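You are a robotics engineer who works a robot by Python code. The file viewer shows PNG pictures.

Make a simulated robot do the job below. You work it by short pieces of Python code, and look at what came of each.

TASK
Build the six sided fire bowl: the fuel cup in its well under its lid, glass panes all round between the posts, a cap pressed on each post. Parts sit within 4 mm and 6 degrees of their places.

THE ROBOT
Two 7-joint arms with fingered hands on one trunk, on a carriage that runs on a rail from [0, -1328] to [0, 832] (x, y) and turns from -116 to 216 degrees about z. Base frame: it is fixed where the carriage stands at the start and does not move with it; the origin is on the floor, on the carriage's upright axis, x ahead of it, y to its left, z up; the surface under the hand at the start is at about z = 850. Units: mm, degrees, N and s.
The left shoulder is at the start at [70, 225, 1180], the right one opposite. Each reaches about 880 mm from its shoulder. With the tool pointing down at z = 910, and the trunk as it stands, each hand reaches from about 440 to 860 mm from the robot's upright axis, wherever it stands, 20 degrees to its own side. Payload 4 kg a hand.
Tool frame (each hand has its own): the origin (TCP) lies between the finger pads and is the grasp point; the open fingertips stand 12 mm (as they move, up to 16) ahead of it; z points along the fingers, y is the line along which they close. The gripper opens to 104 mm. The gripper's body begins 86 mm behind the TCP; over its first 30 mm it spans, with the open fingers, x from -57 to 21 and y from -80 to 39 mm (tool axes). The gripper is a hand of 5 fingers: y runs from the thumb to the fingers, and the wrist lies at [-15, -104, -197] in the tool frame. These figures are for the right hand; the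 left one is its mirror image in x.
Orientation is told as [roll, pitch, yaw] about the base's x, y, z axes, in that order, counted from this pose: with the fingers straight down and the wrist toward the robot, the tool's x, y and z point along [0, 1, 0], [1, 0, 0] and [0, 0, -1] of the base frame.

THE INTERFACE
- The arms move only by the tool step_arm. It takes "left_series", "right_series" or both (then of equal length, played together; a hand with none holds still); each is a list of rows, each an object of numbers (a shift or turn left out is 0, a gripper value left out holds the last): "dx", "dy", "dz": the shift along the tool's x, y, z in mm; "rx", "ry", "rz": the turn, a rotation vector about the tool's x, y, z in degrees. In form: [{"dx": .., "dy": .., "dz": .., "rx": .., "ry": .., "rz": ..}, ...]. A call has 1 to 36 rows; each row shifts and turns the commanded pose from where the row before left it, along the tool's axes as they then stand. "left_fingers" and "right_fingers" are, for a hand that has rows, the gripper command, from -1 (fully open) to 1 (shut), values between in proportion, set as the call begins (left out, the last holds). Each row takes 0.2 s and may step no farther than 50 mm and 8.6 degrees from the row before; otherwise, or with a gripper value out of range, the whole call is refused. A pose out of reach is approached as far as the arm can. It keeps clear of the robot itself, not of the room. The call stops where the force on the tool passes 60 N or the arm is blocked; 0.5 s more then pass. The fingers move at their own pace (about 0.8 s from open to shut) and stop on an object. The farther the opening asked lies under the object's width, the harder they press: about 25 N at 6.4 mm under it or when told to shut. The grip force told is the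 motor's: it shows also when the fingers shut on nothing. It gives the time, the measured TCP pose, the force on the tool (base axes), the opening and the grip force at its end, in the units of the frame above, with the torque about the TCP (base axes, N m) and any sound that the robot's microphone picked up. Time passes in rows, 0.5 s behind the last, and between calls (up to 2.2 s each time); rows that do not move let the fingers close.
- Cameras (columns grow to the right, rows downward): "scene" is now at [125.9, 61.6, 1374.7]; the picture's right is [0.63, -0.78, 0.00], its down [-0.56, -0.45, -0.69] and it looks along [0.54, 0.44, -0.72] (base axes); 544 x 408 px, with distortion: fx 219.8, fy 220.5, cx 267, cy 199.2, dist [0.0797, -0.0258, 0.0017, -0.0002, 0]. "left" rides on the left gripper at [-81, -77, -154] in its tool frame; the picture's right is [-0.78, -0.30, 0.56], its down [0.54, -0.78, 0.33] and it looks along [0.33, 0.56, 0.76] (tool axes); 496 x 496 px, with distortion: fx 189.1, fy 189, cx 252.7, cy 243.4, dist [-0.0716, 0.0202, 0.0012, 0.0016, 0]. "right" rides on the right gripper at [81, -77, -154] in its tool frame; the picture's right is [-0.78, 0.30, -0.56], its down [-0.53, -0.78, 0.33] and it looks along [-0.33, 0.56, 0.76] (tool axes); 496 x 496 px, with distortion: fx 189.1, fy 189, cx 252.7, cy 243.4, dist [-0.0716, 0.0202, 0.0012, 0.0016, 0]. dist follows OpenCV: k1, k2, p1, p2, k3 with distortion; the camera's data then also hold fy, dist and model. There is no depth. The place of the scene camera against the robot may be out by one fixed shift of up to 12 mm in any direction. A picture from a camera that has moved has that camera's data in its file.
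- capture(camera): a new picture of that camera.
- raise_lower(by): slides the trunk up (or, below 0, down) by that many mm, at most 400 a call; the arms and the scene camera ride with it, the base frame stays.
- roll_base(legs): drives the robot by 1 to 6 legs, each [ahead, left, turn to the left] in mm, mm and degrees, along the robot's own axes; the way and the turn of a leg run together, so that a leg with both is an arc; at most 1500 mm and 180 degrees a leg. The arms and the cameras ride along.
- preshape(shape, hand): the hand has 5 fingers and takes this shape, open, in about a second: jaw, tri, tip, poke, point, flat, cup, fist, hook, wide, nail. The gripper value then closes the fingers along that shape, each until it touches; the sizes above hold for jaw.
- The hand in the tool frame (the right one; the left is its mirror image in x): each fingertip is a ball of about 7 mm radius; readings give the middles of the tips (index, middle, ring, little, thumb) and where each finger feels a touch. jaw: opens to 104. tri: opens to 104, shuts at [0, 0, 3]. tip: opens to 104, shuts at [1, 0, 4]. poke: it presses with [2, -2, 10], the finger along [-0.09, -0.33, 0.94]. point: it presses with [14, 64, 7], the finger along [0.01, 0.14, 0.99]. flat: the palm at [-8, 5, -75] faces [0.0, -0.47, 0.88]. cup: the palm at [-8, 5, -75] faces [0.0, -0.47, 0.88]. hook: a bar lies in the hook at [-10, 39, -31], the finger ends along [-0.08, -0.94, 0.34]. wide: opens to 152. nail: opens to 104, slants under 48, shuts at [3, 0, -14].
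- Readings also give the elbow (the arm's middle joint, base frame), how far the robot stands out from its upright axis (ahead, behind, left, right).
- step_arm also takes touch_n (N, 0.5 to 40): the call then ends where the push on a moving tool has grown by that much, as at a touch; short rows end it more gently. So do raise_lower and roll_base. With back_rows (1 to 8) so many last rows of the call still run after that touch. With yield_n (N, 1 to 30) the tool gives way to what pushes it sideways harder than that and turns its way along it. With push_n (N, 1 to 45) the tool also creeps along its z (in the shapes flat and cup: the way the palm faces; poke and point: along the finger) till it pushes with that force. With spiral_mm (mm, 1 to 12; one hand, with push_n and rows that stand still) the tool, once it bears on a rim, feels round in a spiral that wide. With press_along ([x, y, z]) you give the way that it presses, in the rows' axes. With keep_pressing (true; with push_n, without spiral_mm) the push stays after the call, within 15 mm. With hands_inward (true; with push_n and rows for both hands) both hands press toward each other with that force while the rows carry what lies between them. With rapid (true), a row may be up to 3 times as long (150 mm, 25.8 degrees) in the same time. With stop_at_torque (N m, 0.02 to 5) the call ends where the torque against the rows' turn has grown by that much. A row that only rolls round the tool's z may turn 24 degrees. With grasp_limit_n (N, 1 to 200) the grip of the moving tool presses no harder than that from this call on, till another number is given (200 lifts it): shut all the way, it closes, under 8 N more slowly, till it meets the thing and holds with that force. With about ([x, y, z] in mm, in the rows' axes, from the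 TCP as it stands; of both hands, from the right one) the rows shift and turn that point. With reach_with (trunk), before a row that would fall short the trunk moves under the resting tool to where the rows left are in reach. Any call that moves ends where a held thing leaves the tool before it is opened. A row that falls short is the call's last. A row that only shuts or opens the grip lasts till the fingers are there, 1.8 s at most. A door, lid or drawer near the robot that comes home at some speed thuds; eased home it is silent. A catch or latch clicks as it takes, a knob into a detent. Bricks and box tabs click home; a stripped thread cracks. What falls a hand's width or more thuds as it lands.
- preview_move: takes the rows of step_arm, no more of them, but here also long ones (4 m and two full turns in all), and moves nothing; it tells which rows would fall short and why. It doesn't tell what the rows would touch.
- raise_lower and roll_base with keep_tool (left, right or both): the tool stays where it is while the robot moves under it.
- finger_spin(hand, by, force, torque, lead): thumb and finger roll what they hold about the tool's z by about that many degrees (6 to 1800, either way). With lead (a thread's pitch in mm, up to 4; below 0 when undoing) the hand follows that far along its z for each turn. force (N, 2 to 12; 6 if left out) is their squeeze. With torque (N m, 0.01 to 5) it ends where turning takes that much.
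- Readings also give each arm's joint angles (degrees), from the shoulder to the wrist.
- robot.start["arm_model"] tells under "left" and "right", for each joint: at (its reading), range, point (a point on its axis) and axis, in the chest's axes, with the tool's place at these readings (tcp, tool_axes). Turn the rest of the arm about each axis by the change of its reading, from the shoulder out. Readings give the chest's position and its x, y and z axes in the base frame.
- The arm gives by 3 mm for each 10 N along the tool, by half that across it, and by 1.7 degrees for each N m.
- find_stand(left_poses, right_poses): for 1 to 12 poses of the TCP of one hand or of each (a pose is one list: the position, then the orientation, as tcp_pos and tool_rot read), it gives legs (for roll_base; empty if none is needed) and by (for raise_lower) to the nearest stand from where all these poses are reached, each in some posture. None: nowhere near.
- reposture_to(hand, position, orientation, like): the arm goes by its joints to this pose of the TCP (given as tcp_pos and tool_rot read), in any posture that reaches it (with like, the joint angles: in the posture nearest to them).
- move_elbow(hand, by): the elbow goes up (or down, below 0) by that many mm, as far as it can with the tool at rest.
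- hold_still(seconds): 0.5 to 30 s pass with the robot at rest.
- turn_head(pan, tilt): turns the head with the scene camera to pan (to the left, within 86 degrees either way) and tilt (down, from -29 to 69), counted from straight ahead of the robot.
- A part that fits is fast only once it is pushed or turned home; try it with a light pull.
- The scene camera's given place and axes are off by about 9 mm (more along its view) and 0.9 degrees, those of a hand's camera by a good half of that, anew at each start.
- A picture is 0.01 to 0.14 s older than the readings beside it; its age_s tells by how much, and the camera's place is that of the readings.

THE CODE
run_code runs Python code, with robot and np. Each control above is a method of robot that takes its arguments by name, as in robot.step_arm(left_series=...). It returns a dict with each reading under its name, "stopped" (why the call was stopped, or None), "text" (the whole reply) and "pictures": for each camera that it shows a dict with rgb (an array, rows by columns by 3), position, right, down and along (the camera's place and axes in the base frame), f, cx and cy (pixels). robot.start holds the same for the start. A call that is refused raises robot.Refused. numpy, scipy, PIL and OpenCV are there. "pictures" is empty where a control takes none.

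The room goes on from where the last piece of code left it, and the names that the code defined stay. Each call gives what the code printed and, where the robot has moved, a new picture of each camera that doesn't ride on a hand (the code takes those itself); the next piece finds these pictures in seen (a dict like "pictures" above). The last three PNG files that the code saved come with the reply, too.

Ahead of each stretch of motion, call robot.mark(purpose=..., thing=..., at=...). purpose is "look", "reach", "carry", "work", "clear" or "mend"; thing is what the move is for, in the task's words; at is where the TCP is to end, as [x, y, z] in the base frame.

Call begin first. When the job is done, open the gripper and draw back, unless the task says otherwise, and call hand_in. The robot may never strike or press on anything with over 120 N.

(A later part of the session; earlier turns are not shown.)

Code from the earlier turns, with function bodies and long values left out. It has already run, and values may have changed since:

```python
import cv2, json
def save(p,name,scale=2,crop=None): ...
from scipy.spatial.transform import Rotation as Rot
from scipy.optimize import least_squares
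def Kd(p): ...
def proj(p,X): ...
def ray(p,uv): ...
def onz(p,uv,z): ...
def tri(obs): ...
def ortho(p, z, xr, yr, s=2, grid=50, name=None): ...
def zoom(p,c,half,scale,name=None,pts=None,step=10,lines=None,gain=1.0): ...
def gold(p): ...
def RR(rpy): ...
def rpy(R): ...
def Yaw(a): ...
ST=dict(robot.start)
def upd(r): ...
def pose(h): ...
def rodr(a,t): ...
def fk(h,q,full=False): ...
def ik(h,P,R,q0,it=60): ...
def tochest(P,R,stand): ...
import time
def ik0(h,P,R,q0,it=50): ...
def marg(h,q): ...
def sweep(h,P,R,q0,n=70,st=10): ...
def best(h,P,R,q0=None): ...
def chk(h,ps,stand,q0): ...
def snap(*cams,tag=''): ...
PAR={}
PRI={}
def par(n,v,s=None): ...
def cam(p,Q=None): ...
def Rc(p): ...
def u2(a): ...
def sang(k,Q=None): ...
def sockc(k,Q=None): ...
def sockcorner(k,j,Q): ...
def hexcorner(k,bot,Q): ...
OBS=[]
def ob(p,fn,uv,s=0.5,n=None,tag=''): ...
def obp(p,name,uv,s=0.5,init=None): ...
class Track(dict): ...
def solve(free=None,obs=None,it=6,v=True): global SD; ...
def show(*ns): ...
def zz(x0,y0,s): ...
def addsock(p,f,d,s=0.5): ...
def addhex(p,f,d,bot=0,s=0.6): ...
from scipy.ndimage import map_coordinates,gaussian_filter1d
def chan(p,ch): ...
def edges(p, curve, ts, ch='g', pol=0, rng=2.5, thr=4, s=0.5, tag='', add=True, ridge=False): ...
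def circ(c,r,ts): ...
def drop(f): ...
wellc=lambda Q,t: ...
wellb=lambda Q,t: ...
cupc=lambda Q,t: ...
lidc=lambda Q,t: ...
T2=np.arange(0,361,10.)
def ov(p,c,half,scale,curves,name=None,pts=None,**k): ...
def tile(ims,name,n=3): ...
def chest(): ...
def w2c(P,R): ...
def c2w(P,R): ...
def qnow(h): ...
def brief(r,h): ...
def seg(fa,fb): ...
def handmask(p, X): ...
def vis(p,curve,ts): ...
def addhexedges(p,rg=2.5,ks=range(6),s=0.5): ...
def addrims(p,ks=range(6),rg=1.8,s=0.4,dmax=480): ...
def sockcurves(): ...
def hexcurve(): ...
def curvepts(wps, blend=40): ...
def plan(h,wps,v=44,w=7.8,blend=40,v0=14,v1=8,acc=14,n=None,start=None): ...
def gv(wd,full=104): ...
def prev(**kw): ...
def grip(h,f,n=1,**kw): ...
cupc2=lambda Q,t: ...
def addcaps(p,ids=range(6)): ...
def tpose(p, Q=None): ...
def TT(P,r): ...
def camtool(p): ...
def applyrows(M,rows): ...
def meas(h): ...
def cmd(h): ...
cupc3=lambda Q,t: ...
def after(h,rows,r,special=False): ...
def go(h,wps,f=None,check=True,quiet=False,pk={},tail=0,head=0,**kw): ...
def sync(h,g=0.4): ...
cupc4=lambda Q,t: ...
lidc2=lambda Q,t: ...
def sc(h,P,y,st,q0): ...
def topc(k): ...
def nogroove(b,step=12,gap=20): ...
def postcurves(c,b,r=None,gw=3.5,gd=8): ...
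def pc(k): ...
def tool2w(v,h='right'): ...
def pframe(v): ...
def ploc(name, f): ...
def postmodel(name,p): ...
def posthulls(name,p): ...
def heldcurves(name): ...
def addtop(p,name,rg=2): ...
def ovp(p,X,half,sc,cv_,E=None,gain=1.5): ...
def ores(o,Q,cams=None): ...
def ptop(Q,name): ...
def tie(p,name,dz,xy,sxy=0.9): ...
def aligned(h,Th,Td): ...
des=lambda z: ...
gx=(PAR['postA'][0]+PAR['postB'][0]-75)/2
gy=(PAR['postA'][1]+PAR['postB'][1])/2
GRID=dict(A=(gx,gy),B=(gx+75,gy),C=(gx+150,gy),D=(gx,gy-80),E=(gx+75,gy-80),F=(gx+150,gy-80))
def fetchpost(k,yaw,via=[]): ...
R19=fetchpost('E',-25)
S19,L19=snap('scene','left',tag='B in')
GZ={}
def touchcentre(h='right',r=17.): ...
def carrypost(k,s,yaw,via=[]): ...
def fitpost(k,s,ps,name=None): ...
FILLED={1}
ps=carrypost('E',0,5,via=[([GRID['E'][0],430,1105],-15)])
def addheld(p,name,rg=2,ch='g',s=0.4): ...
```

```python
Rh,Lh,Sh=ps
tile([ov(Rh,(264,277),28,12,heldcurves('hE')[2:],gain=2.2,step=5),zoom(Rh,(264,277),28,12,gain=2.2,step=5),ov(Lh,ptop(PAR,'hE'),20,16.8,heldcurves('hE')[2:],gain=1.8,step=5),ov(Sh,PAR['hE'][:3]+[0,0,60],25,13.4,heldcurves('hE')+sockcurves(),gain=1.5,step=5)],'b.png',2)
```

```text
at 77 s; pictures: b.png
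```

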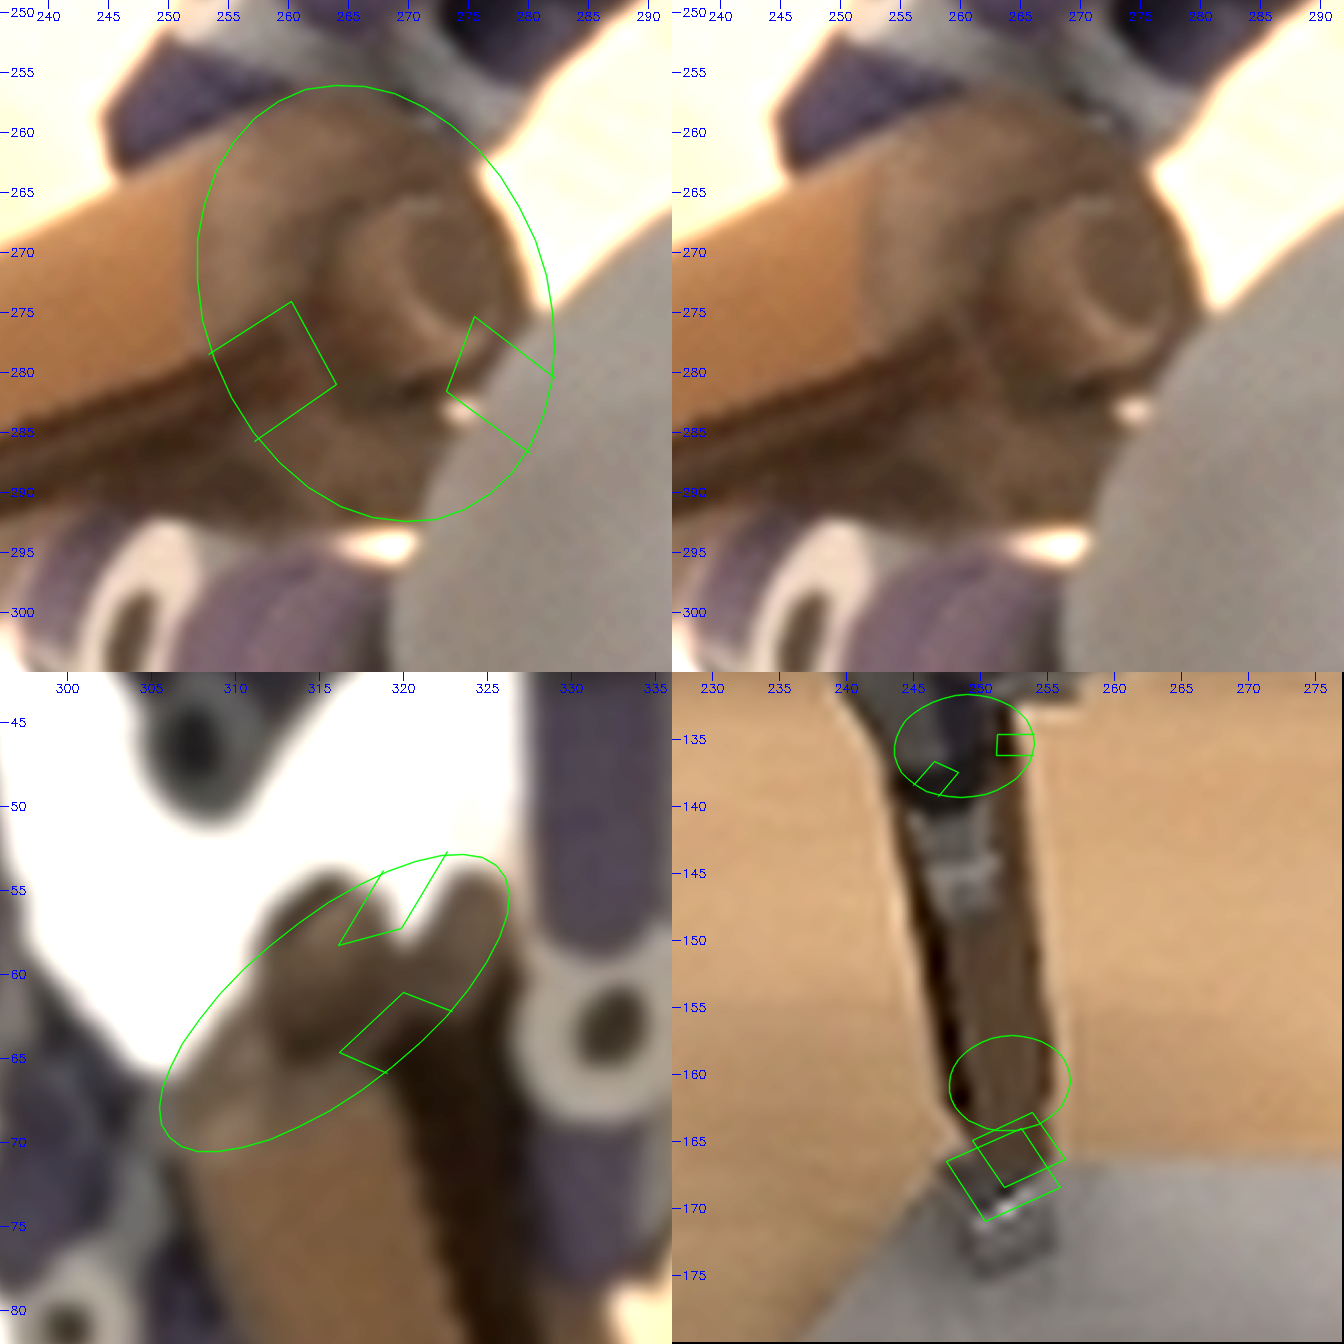

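```python
_pm=postmodel
def postmodel(name,p):
    cs=_pm(name,p)
    if p['cam']!='scene':
        cp=cam(p)['position'];o,R=pframe(PAR[name]);l=R.T@(cp-o);az=np.degrees(np.arctan2(l[1],l[0]))
        t=nogroove(0,10);d=abs((t-az+180)%360-180);t=t[(d>100)&(d<150)]
        cs.append((ploc(name,lambda Q,t:circ([0,0,Q['pdim'][2]],Q['postd'][0],t)),t))
    else: cs=[(c,t[t<.55]) for c,t in cs[:2]]
    return cs
def fitpost(k,s,ps,name=None):
    name=name or 'h'+k;P,R=pose('right');inw=sang(s)+180
    par(name,[P[0],P[1],P[2]+PAR['postd'][1]-GZ[k]-PAR['pdim'][2],0,0,inw],[5,5,5,1.5,1.5,1])
    w=tool2w([-.3,-1.2,-19]);dz=tool2w([0,0,0])[2]-GZ[k]
    for p in ps:
        if p['cam']=='scene':par('n%d'%p['id'],np.zeros(6),[1,1,1,.15,.15,.15])
    for rg,ch in((3,'sat'),(2,'sat'),(1.5,'g')):
        drop(lambda o:any(o[0] is p for p in ps));E={}
        tie(ps[0],name,dz,w[:2],1.1)
        for p in ps:
            sc_=p['cam']=='scene'
            E[p['id']]=addheld(p,name,min(rg,1.5) if sc_ else rg,ch)
            if p['cam']=='right':addtop(p,name,rg)
            addhexedges(p,min(rg,2.),ks=range(6) if sc_ else((s-1)%6,s));addrims(p,ks=[j for j in range(6) if j not in FILLED])
            if sc_:addcaps(p)
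        solve(v=False)
    show(name,'pdim');print('socket',sockc(s),'delta',sockc(s)-PAR[name][:3],'top',ptop(PAR,name),'tie',w,[len(e) for e in E.values()],[PAR['n%d'%p['id']] for p in ps if 'n%d'%p['id'] in PAR])
    tile([ovp(p,X,h,s_,heldcurves(name)+sockcurves()[s:s+1],E[p['id']] if len(E[p['id']]) else None,gain=1.25) for X,h,s_ in((PAR[name][:3],20,12),(PAR[name][:3]+[0,0,100],60,4)) for p in ps],'a.png',len(ps))
t=time.time();fitpost('E',0,ps);print(time.time()-t)
```

```text
hE [654.5  741.52 927.89  -1.33  -0.11 209.75] +- [0.56 0.57 1.58 0.2  0.21 0.48]
pdim [  9.88  29.58 152.8 ] +- [0.15 0.77 0.88]
socket [653.08 746.11 918.18] delta [-1.42  4.59 -9.71] top [ 654.21  745.07 1080.65] tie [ 653.3   745.04 1081.16] [55, 68, 34] [array([ 0.02, -0.5 , -0.69, -0.01,  0.  ,  0.04]), array([-0.51,  0.3 , -0.06,  0.02,  0.03, -0.02]), array([ 0.62, -0.74, -0.42, -0.09, -0.03, -0.12])]
6.914552927017212
at 77 s; pictures: a.png
```

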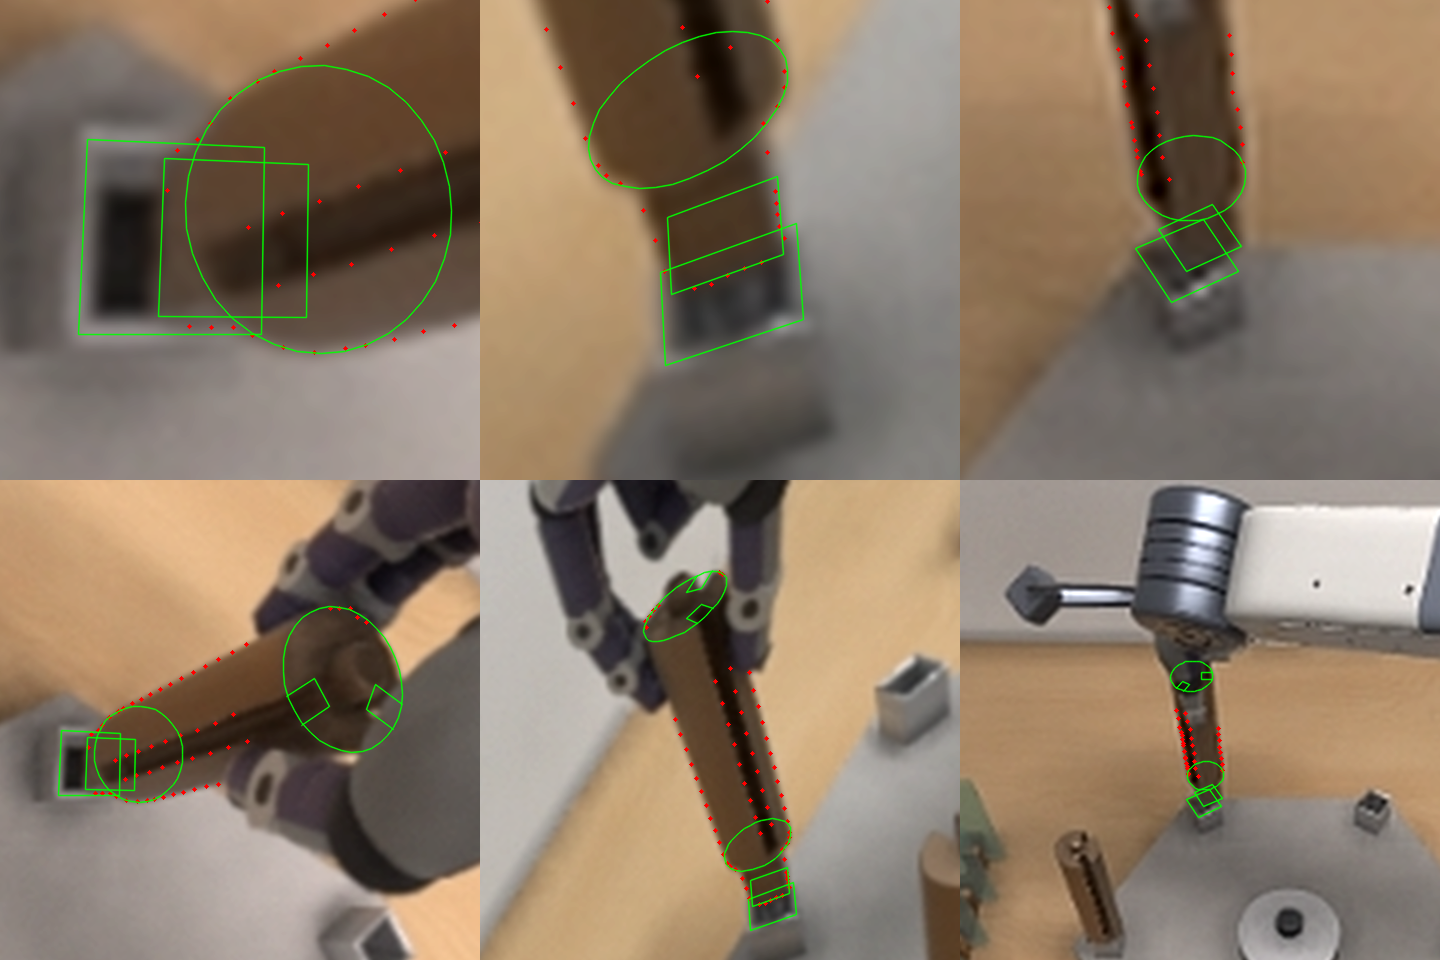

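```python
def insertpost(name,s):
    v=PAR[name].copy();Th=TT(*pframe(v));c=sockc(s);inw=sang(s)+180
    des=lambda z:TT(*pframe(np.array([c[0],c[1],z,0,0,inw])))
    r=go('right',[aligned('right',Th,des(min(v[2]-1,926))),aligned('right',Th,des(922)),aligned('right',Th,des(882))],pk=dict(v=5,v0=4,v1=3,acc=1,blend=1,w=1),touch_n=5)
    return r
r=insertpost('hE',0)
ps2=snap('right','left',tag='inE')
tile([ovp(p,sockc(0),22,15,sockcurves()[0:1]) for p in ps2],'a.png',2)
```

```text
t 79.5 stop: stopped in row 11 (right hand): the force on the tool changed by as much as was asked; the commanded pose now lies on the row's line, as far along as the tool got | right [654.6, 747.1, 1024.0] [1.2, 0.0, 5.0] F [-1.1, 0.3, -0.5] T [0.01, 0.04, -0.02] w 20.6 g 24.5
    right_fingertips: [[8.3, 16.3, 3.6], [-9.4, 17.5, 3.1], [-25.1, -5.3, -65.0], [-37.8, -5.7, -70.4], [0.6, -22.6, 2.5]]
    right_touch: [[7.3, 13.7, 4.0], [-6.2, 13.9, 2.7], -, -, [-0.2, -17.6, 2.4]]
    right_joint angles: [74.4, 1.0, -102.9, 61.0, -135.4, 54.7, -104.6]
    right joints allow a turn about the tool's z of: [50.0, -40.0]
    stopped in row 11 (right hand): the force on the tool changed by as much as was asked; the commanded pose now lies on the row's line, as far along as the tool got
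    meas-cmd [ 1.59 -0.15  0.05] [-0.21 -0.05 -0.28]
at 80 s; pictures: scene, a.png
```

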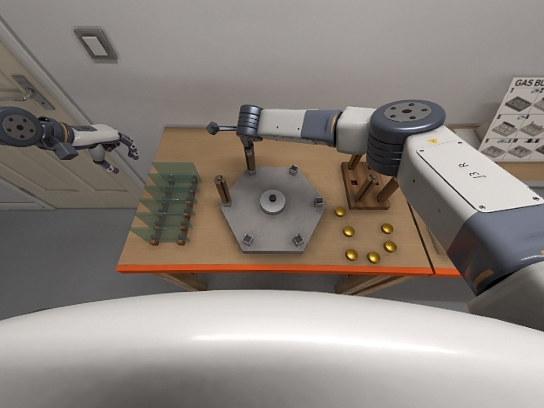

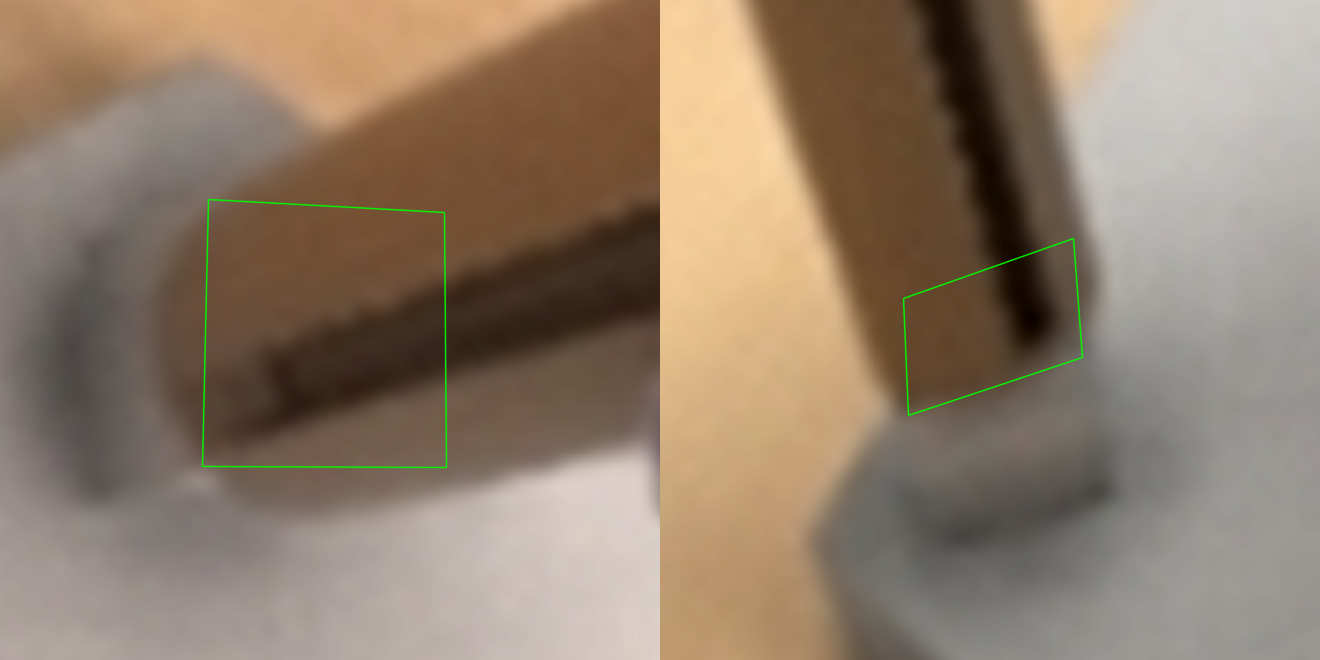

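```python
FILLED.add(0)
def pv(h,wps):
    P,R=cmd(h);rows=[]
    for p,y in wps:
        Rn=Yaw(y) if np.isscalar(y) else y;p=np.array(p,float)
        rows.append(dict(zip(('dx','dy','dz','rx','ry','rz'),[float(a) for a in(*(R.T@(p-P)),*np.degrees(Rot.from_matrix(R.T@Rn).as_rotvec()))])));P,R=p,Rn
    t=prev(**{h+'_series':rows});print('\n'.join(l for l in t.split('\n') if 'fingertips' not in l));return 'every row is in reach' in t
g=GRID['C'];c=sockc(5)
if pv('right',[([653,746,1105],5),([*g,1095],-60),([*g,990],-60),([*g,1105],-60),([*c[:2],1105],0),([*c[:2],1020],0)]):
    R20=fetchpost('C',-60)
    ov(R20,(235,290),(85,70),7,pc('C'),'a.png',gain=1.3)
```

```text
every row is in reach
t 85.4 stop: None | right [690.0, 341.9, 990.1] [-0.1, -0.3, -60.0] F [-0.6, -0.1, -0.4] T [-0.01, 0.0, 0.0] w 58.0 g 0.1
    right_fingertips: [[8.3, 36.0, 3.7], [-9.4, 36.0, 3.9], [-25.1, -7.4, -55.7], [-36.0, -8.8, -62.5], [0.1, -36.9, 2.6]]
    right_joint angles: [72.3, 27.6, -101.6, 54.3, -132.0, 69.3, -75.6]
    right joints allow a turn about the tool's z of: [30.0, -60.0]
    meas-cmd [-0.69 -1.62  0.1 ] [-0.31 -0.06 -0.  ]
at 85 s; pictures: scene, a.png
```

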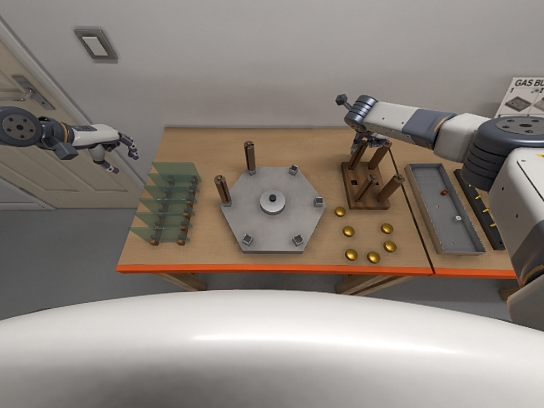

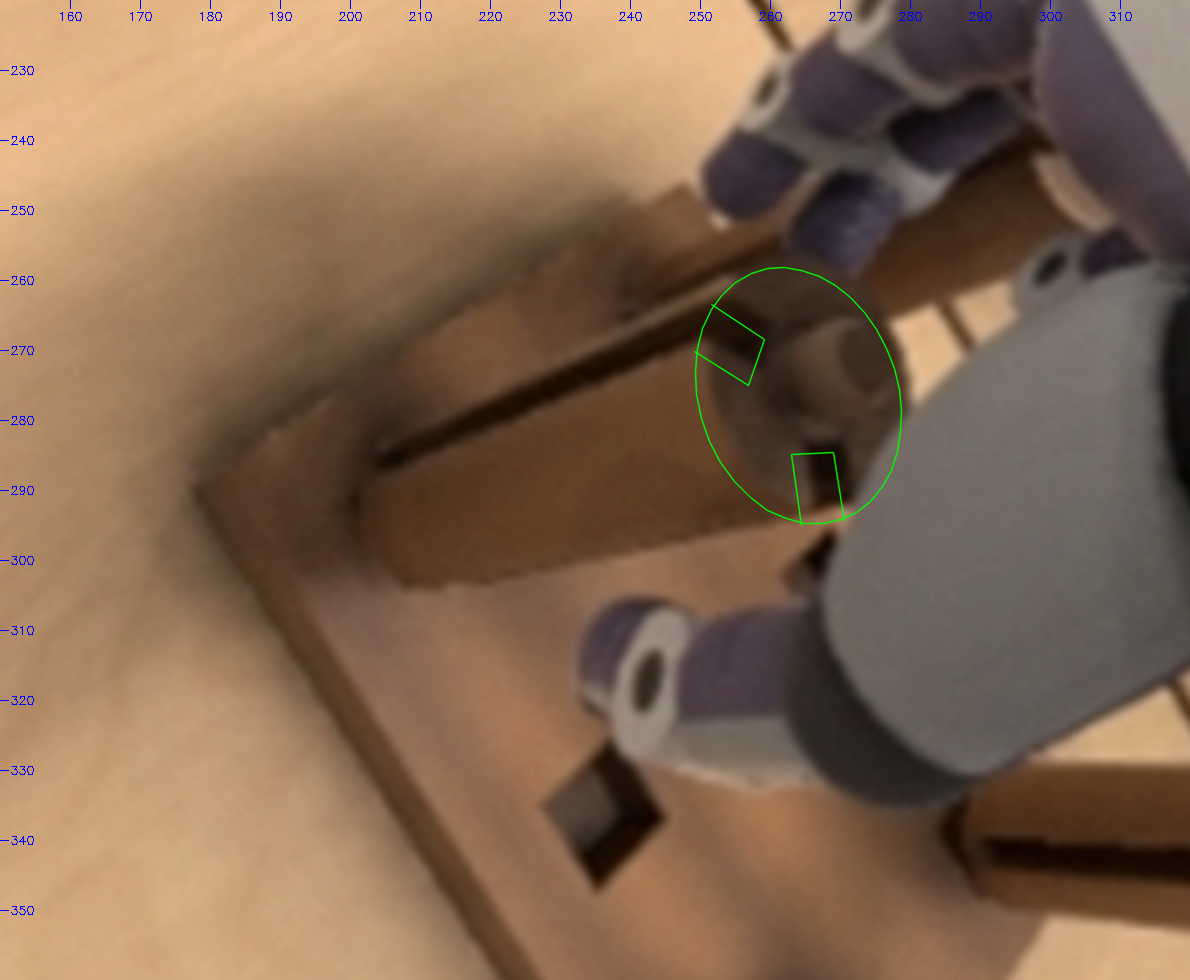

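```python
def ob(p,fn,uv,s=0.5,n=None,tag=''):
    if 'n%d'%p['id'] not in PAR: par('n%d'%p['id'],np.zeros(6),[.8,.8,.8,.13,.13,.13])
    OBS.append((p,fn,np.array(uv,float).reshape(-1,2),None if n is None else np.array(n).reshape(-1,2),s,tag))
for n in PRI:
    if n[0]=='n' and PRI[n][1][0]==.5:PRI[n]=(PRI[n][0],np.array([.8,.8,.8,.13,.13,.13]))
_sync=sync
def sync(h,g=0.2):_sync(h,g)
ps=carrypost('C',5,0)
fitpost('C',5,ps)
```

```text
t 87.6 stop: None | right [690.2, 342.3, 990.2] [-0.1, -0.2, -60.0] F [0.9, -0.2, 0.3] T [-0.01, 0.0, 0.0] w 23.2 g 25.2
    right_mean force: [-0.13, 0.02, 0.15]
    right_fingertips: [[7.4, 19.3, 4.2], [-10.4, 18.4, 3.7], [-25.0, -7.2, -62.2], [-36.1, -8.1, -67.7], [0.1, -21.8, 3.3]]
    right_touch: [[6.9, 15.1, 3.9], [-8.6, 14.8, 3.8], -, -, [-0.4, -17.4, 2.9]]
    right_joint angles: [72.3, 27.5, -101.6, 54.3, -132.0, 69.2, -75.7]
    right joints allow a turn about the tool's z of: [30.0, -60.0]
t 91.0 stop: None | right [655.1, 581.8, 1063.0] [0.0, 0.0, -0.3] F [-0.2, -0.8, -0.8] T [-0.04, -0.02, 0.03] w 22.9 g 25.1
    right_fingertips: [[9.3, 19.1, 4.0], [-8.0, 18.4, 4.1], [-25.4, -5.3, -64.4], [-37.5, -6.4, -69.8], [0.1, -21.8, 3.3]]
    right_touch: [[7.4, 15.9, 4.6], [-7.6, 14.5, 4.1], -, -, [-0.9, -16.7, 3.5]]
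    right_joint angles: [80.0, 25.5, -103.2, 82.8, -135.1, 57.0, -103.8]
    right joints allow a turn about the tool's z of: [100.0, -40.0]
    meas-cmd [ 1.47  0.56 -0.  ] [-0.   0.  -0.3]
hC [653.05 582.44 928.     0.37   0.42 508.75] +- [0.58 0.65 1.46 0.25 0.2  0.59]
pdim [  9.96  29.81 153.62] +- [0.12 0.56 0.71]
socket [652.9  581.38 918.51] delta [-0.14 -1.06 -9.48] top [ 654.18  581.45 1081.6 ] tie [ 653.31  581.28 1082.  ] [51, 60, 34] [array([-0.05, -0.62,  0.09, -0.06, -0.04,  0.03]), array([-0.15,  0.2 ,  0.15,  0.  , -0.03, -0.03]), array([ 0.35, -0.22, -0.17, -0.08, -0.02, -0.08])]
at 91 s; pictures: scene, a.png
```

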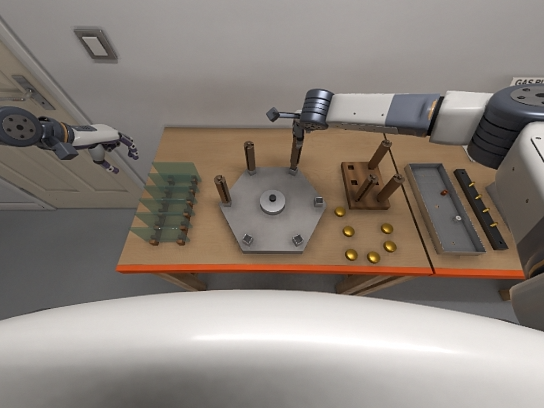

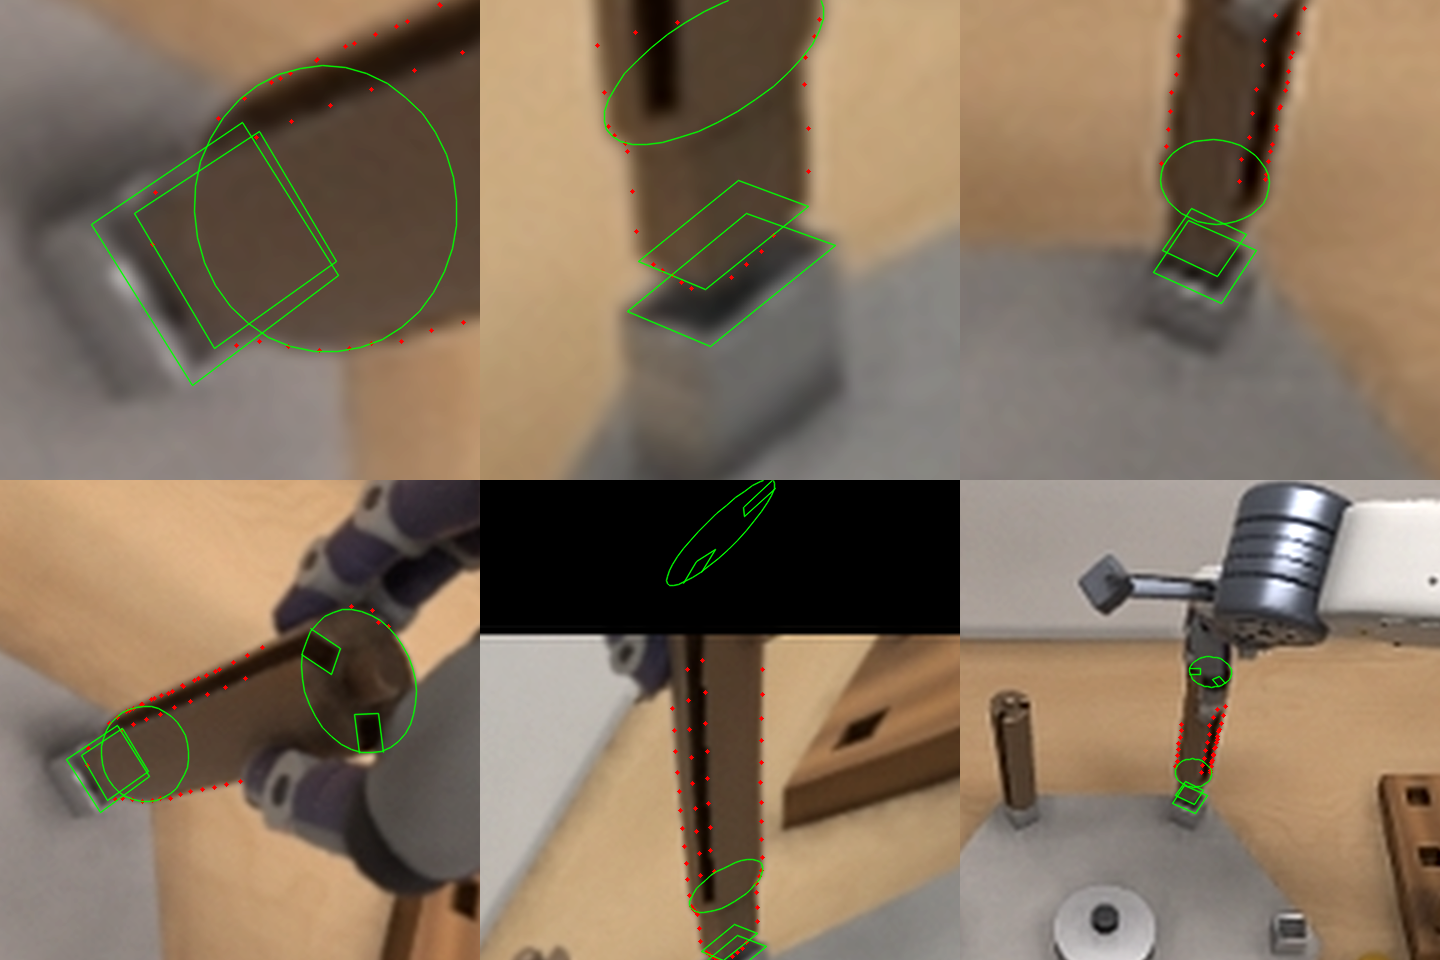

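```python
r=insertpost('hC',5)
if ST['right_tcp_pos'][2]<1026.5:
    FILLED.add(5);g=GRID['F'];c=sockc(2)
    if pv('right',[([653,581,1105],0),([*g,1095],0),([*g,990],0),([*g,1105],0),([*c[:2],1105],-30),([*c[:2],1020],-30)]):
        R21=fetchpost('F',0)
        ov(R21,(235,290),(85,70),7,pc('F'),'a.png',gain=1.3)
```

```text
t 93.7 stop: stopped in row 11 (right hand): the force on the tool changed by as much as was asked; the commanded pose now lies on the row's line, as far along as the tool got | right [654.0, 581.2, 1025.2] [-0.6, -0.4, 1.1] F [-0.2, 1.2, -1.1] T [0.01, 0.02, -0.07] w 22.9 g 24.8
    right_fingertips: [[9.0, 18.4, 4.6], [-8.5, 18.7, 3.7], [-24.9, -3.4, -66.2], [-37.5, -6.4, -69.8], [-1.4, -21.9, 3.0]]
    right_touch: [[7.1, 15.5, 4.1], [-6.9, 15.2, 3.7], -, -, [0.3, -17.9, 3.1]]
    right_joint angles: [76.5, 24.4, -104.6, 79.7, -138.9, 53.3, -103.1]
    right joints allow a turn about the tool's z of: [90.0, -30.0]
    stopped in row 11 (right hand): the force on the tool changed by as much as was asked; the commanded pose now lies on the row's line, as far along as the tool got
    meas-cmd [ 1.21  0.04 -0.04] [-0.23  0.02 -0.08]
every row is in reach
t 99.2 stop: None | right [691.1, 264.3, 989.1] [-0.1, 0.0, 0.3] F [0.8, 0.5, 0.8] T [0.02, -0.02, -0.02] w 58.8 g 0.0
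    right_fingertips: [[9.1, 36.4, 3.7], [-8.2, 36.1, 3.7], [-24.9, -6.8, -55.8], [-36.0, -8.8, -61.9], [-0.5, -37.0, 3.4]]
    right_joint angles: [71.1, 44.8, -101.9, 54.1, -98.5, 25.5, -161.8]
    right joints allow a turn about the tool's z of: [0.0, 0.0]
    meas-cmd [ 0.15  0.35 -0.9 ] [-0.1 -0.   0.3]
at 99 s; pictures: scene, a.png
```

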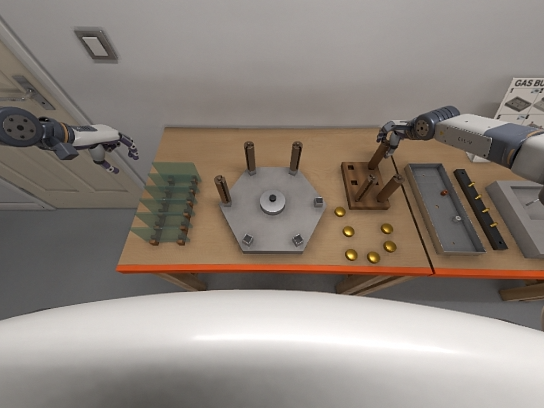

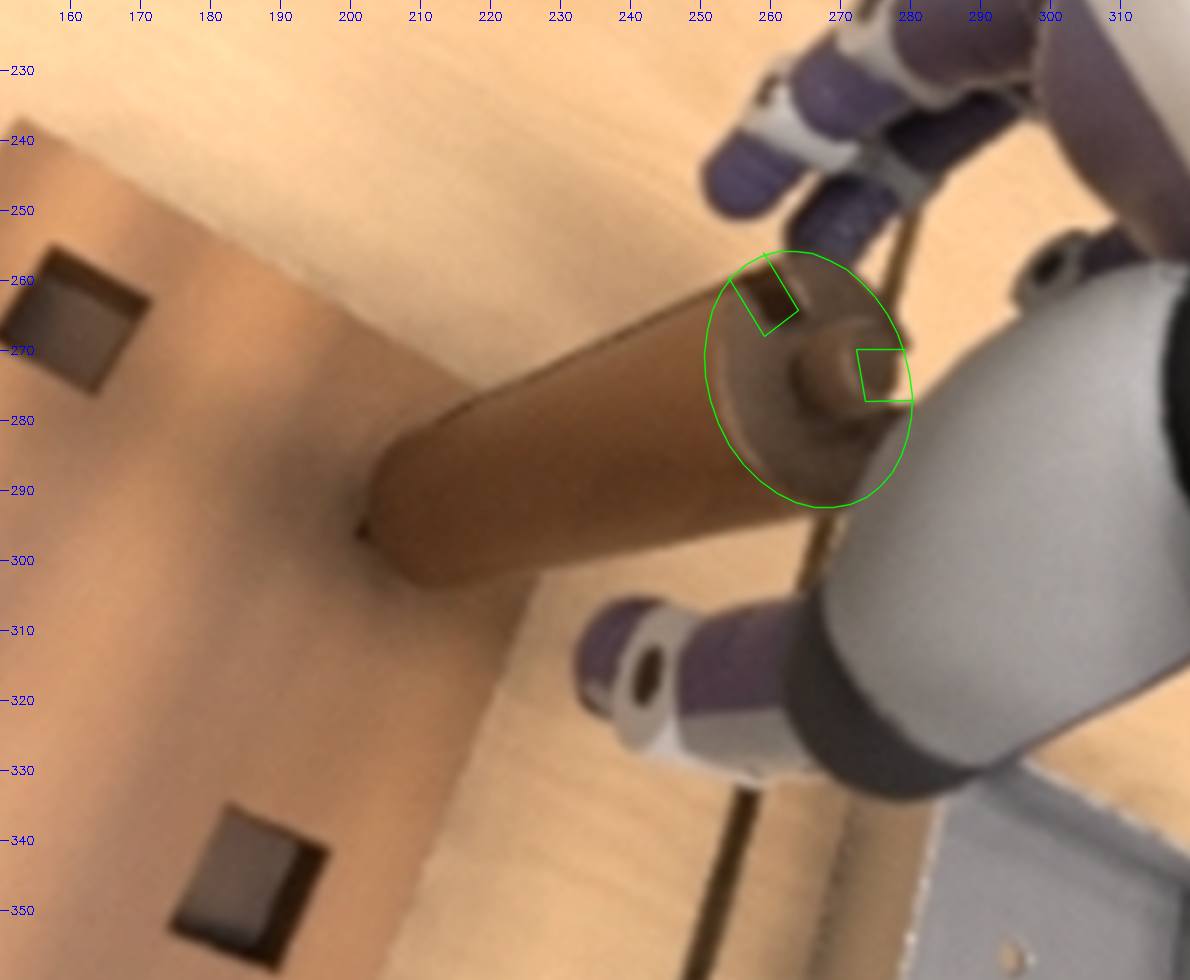

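```python
ps=carrypost('F',2,-30)
fitpost('F',2,[ps[0],ps[2]]);save(ps[2],'s.png',2.5)
```

```text
t 101.2 stop: None | right [691.2, 264.3, 988.6] [-0.1, 0.0, 0.3] F [-0.1, 0.6, 1.2] T [-0.01, -0.02, -0.01] w 22.3 g 24.4
    right_mean force: [0.21, -0.07, 0.02]
    right_fingertips: [[8.2, 17.3, 3.8], [-9.1, 18.1, 4.1], [-24.7, -6.8, -60.4], [-35.9, -8.1, -67.2], [-0.2, -22.5, 3.2]]
    right_touch: [[6.5, 14.4, 4.2], [-8.6, 14.4, 4.1], -, -, [0.0, -17.5, 3.2]]
    right_joint angles: [71.0, 44.7, -101.9, 54.0, -98.4, 25.5, -161.8]
    right joints allow a turn about the tool's z of: [0.0, 0.0]
t 105.7 stop: None | right [369.3, 746.5, 1063.8] [-0.2, 0.0, -29.8] F [0.4, -0.2, -1.5] T [-0.01, -0.02, -0.02] w 21.8 g 24.8
    right_fingertips: [[8.2, 17.3, 3.8], [-8.0, 18.4, 4.1], [-26.2, -5.1, -66.4], [-36.8, -4.7, -70.0], [-0.2, -22.5, 3.2]]
    right_touch: [[7.1, 13.9, 3.7], [-6.4, 13.8, 3.6], -, -, [1.4, -18.3, 3.1]]
    right_joint angles: [69.0, -3.4, -103.7, 107.4, -136.9, 114.6, -40.7]
    right joints allow a turn about the tool's z of: [270.0, -130.0]
    meas-cmd [1.46 0.45 0.81] [-0.17  0.1   0.2 ]
hF [366.71 749.6  928.49   0.89   0.96 329.86] +- [0.58 0.62 1.52 0.22 0.19 0.94]
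pdim [ 10.03  30.04 154.28] +- [0.12 0.56 0.69]
socket [367.1  746.24 918.94] delta [ 0.39 -3.36 -9.54] top [ 369.3   747.2  1082.73] tie [ 367.54  746.69 1082.48] [37, 15] [array([-0.09, -0.19,  0.5 , -0.01, -0.03,  0.02]), array([ 0.58,  0.22, -0.25, -0.08,  0.  , -0.05])]
at 106 s; pictures: scene, a.png, s.png
```

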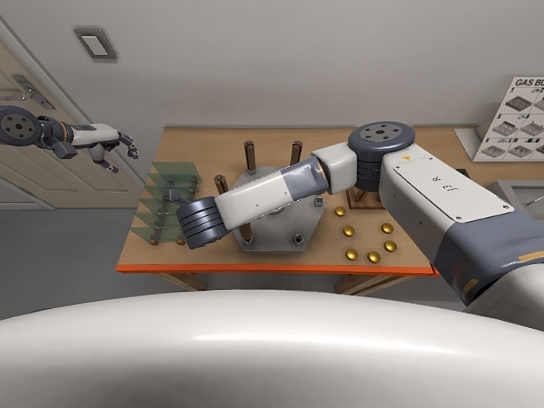

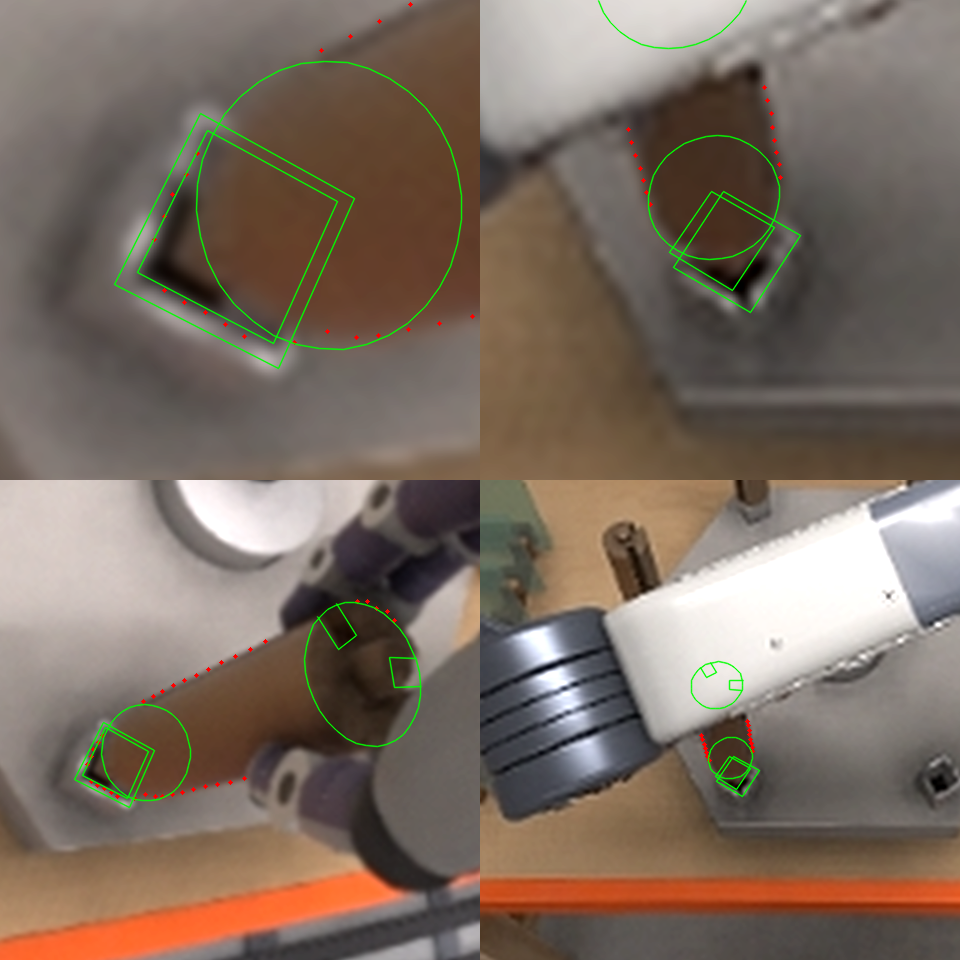

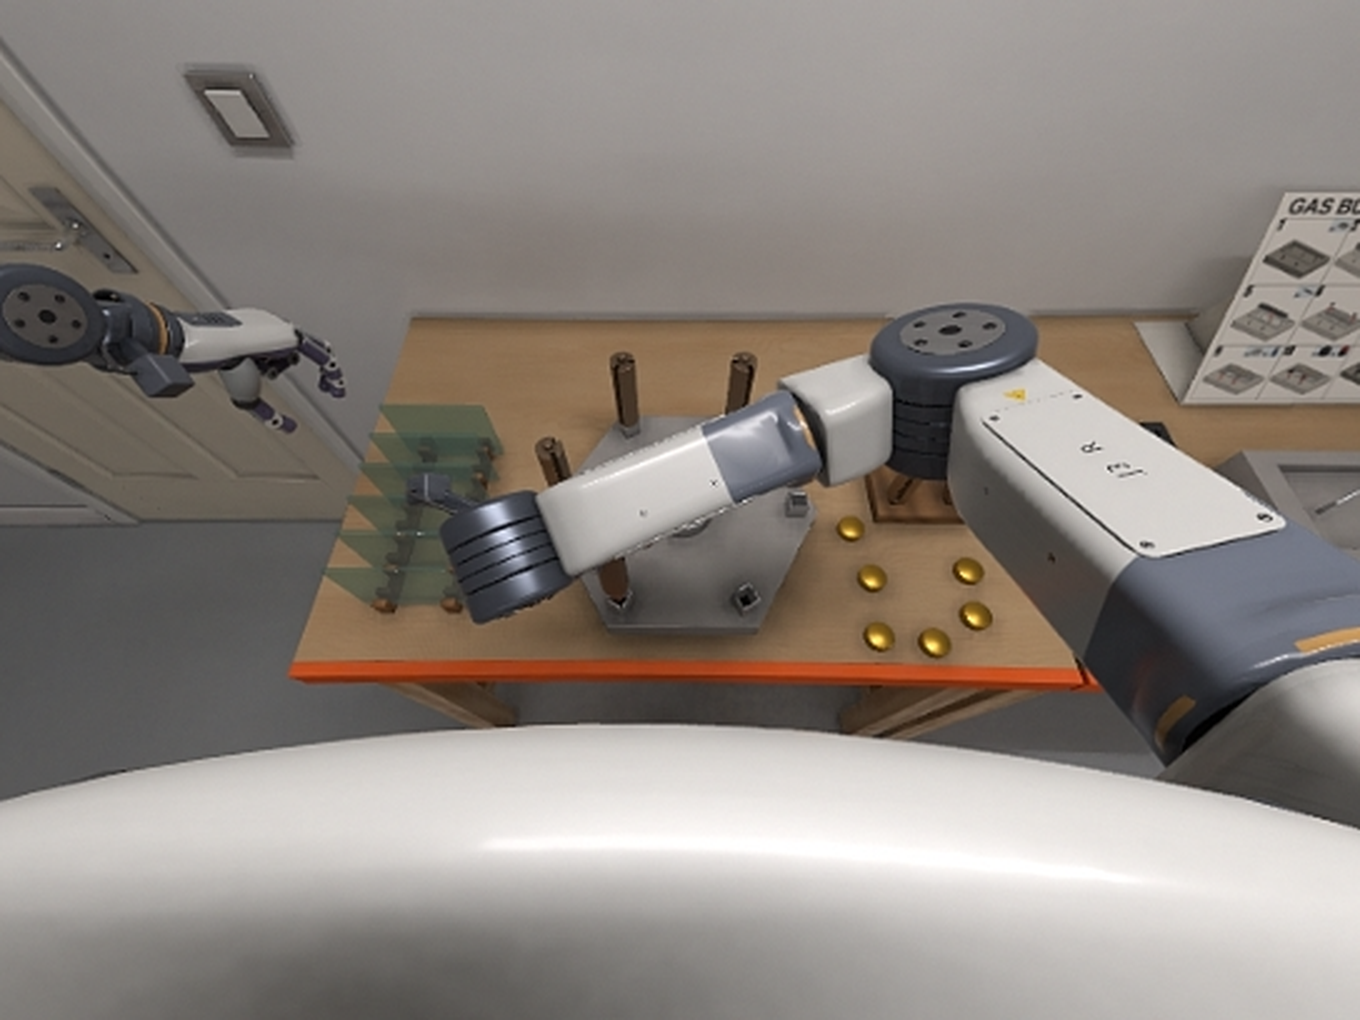

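```python
Rh=ps[0]
tile([zoom(Rh,(205,294),22,16,gain=2.0,step=5),ov(Rh,(205,294),22,16,heldcurves('hF')+sockcurves()[2:3],gain=2.0,step=5),zoom(ps[2],(247,239),16,22,gain=2.0,step=5),ov(Rh,(264,277),28,12.5,heldcurves('hF')[2:],gain=2.,step=5)],'a.png',2)
```

```text
at 106 s; pictures: a.png
```

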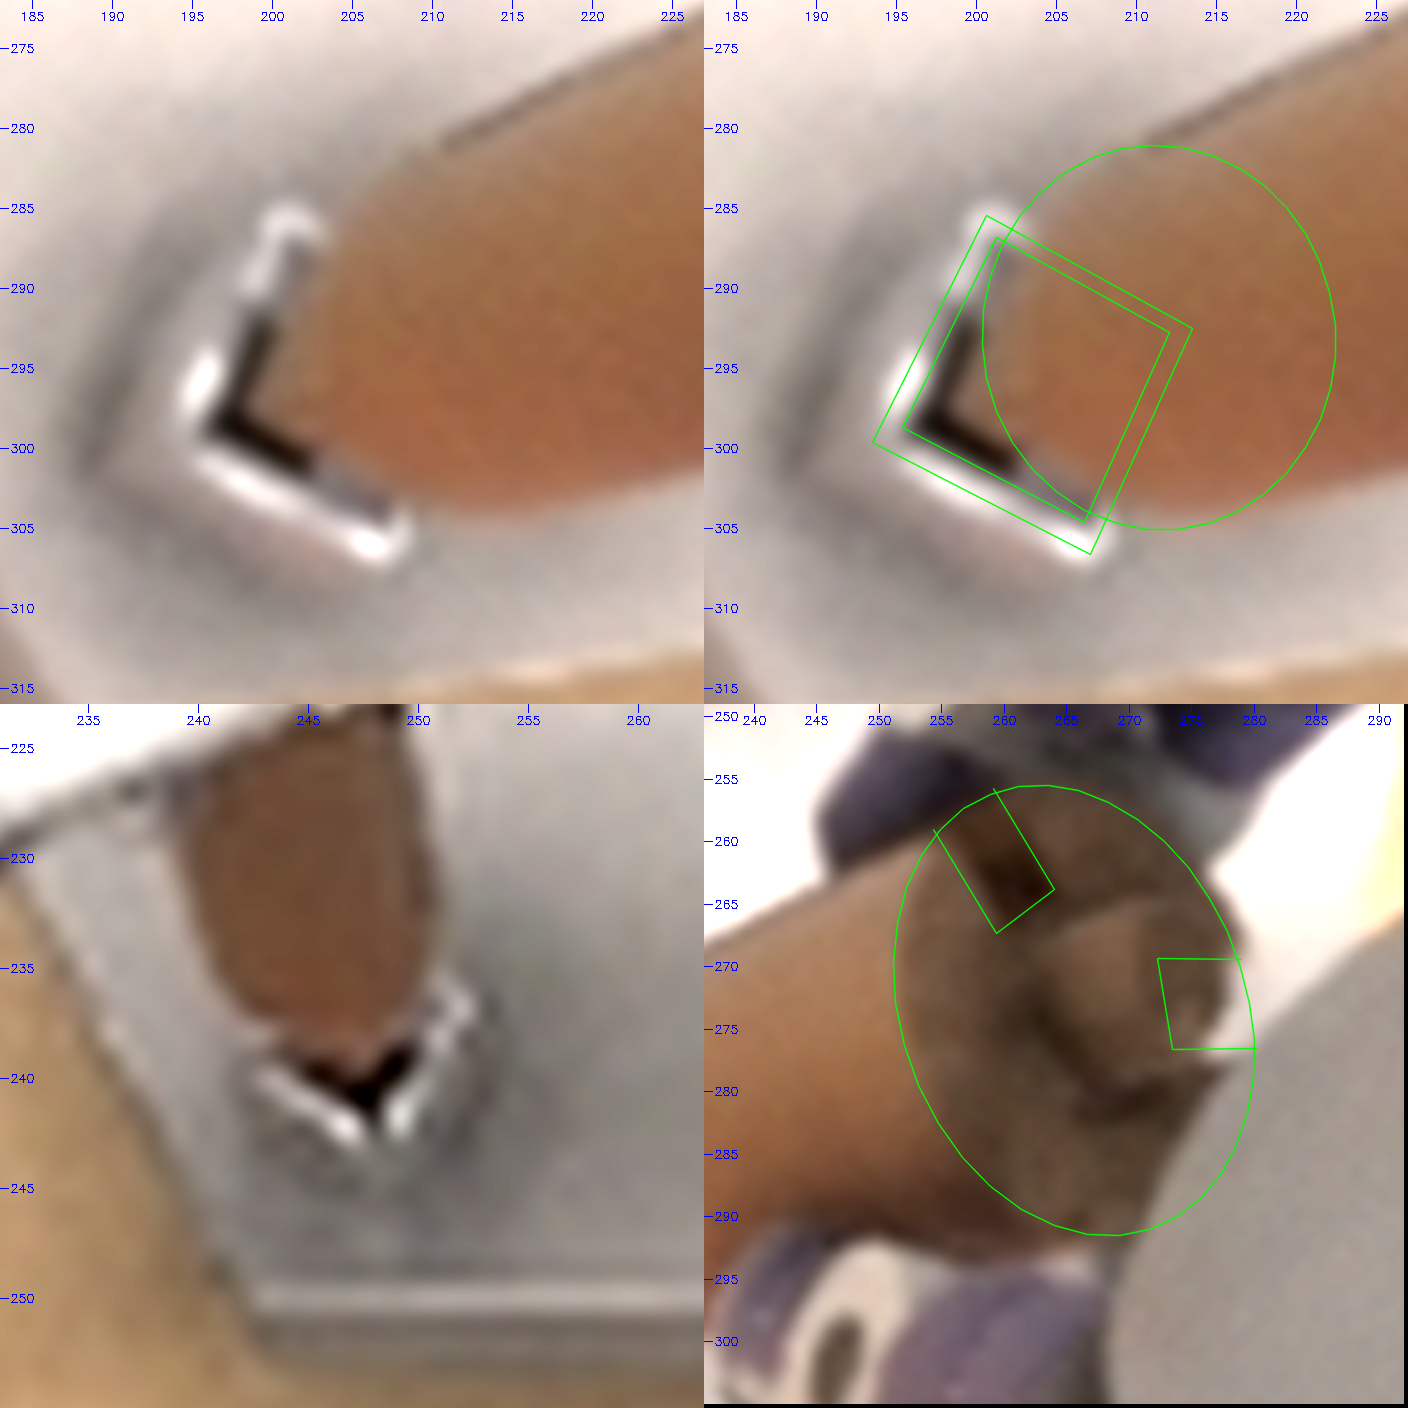

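```python
_pm2=postmodel;NOTENON=[False]
def postmodel(name,p):
    cs=_pm2(name,p)
    if NOTENON[0] and p['cam']!='scene':cs=cs[:3]+cs[11:]
    return cs
def tcorner(Q,name,j): o,R=pframe(Q[name]);return o+R@(Q['pdim'][0]*2**.5*u2(45+90*j))
def fitpost(k,s,ps,name=None,corners=[]):
    name=name or 'h'+k;P,R=pose('right');inw=sang(s)+180;NOTENON[0]=bool(corners)
    par(name,[P[0],P[1],P[2]+PAR['postd'][1]-GZ[k]-PAR['pdim'][2],0,0,inw],[5,5,5,1.5,1.5,1])
    w=tool2w([-.3,-1.,-19]);dz=tool2w([0,0,0])[2]-GZ[k]
    for p in ps:
        if p['cam']=='scene':par('n%d'%p['id'],np.zeros(6),[1,1,1,.15,.15,.15])
    for rg,ch in((3,'sat'),(2,'sat'),(1.5,'g')):
        drop(lambda o:any(o[0] is p for p in ps));E={}
        tie(ps[0],name,dz,w[:2],1.1)
        for p,uv in corners:
            j=int(np.argmin([np.linalg.norm(proj(cam(p),tcorner(PAR,name,j))-uv) for j in range(4)]));ob(p,lambda Q,j=j:tcorner(Q,name,j),uv,.15,tag=name)
        for p in ps:
            sc_=p['cam']=='scene'
            E[p['id']]=addheld(p,name,min(rg,1.5) if sc_ else rg,ch)
            if p['cam']=='right':addtop(p,name,rg)
            addhexedges(p,min(rg,2.),ks=range(6) if sc_ else((s-1)%6,s));addrims(p,ks=[j for j in range(6) if j not in FILLED])
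            if sc_:addcaps(p)
        solve(v=False)
    show(name,'pdim');print('socket',sockc(s),'delta',sockc(s)-PAR[name][:3],'top',ptop(PAR,name),'tie',w,[len(e) for e in E.values()],[PAR['n%d'%p['id']] for p in ps if 'n%d'%p['id'] in PAR])
    tile([ovp(p,X,h,s_,heldcurves(name)+sockcurves()[s:s+1],E[p['id']] if len(E[p['id']]) else None,gain=1.5) for X,h,s_ in((PAR[name][:3],20,15),(PAR[name][:3]+[0,0,100],60,5)) for p in ps],'a.png',len(ps))
fitpost('F',2,[ps[0],ps[2]],corners=[(ps[0],(198.3,297.6))])
```

```text
hF [368.06 746.12 930.61  -0.79   0.29 330.33] +- [0.57 0.61 1.47 0.21 0.18 0.81]
pdim [  9.96  29.83 153.58] +- [0.12 0.56 0.69]
socket [367.21 746.29 918.76] delta [ -0.85   0.17 -11.85] top [ 368.84  748.23 1084.17] tie [ 367.72  746.59 1082.48] [29, 16] [array([-0.04, -0.22, -0.02,  0.  , -0.04, -0.01]), array([ 0.81, -0.6 , -0.72, -0.1 , -0.02, -0.07])]
at 106 s; pictures: a.png
```

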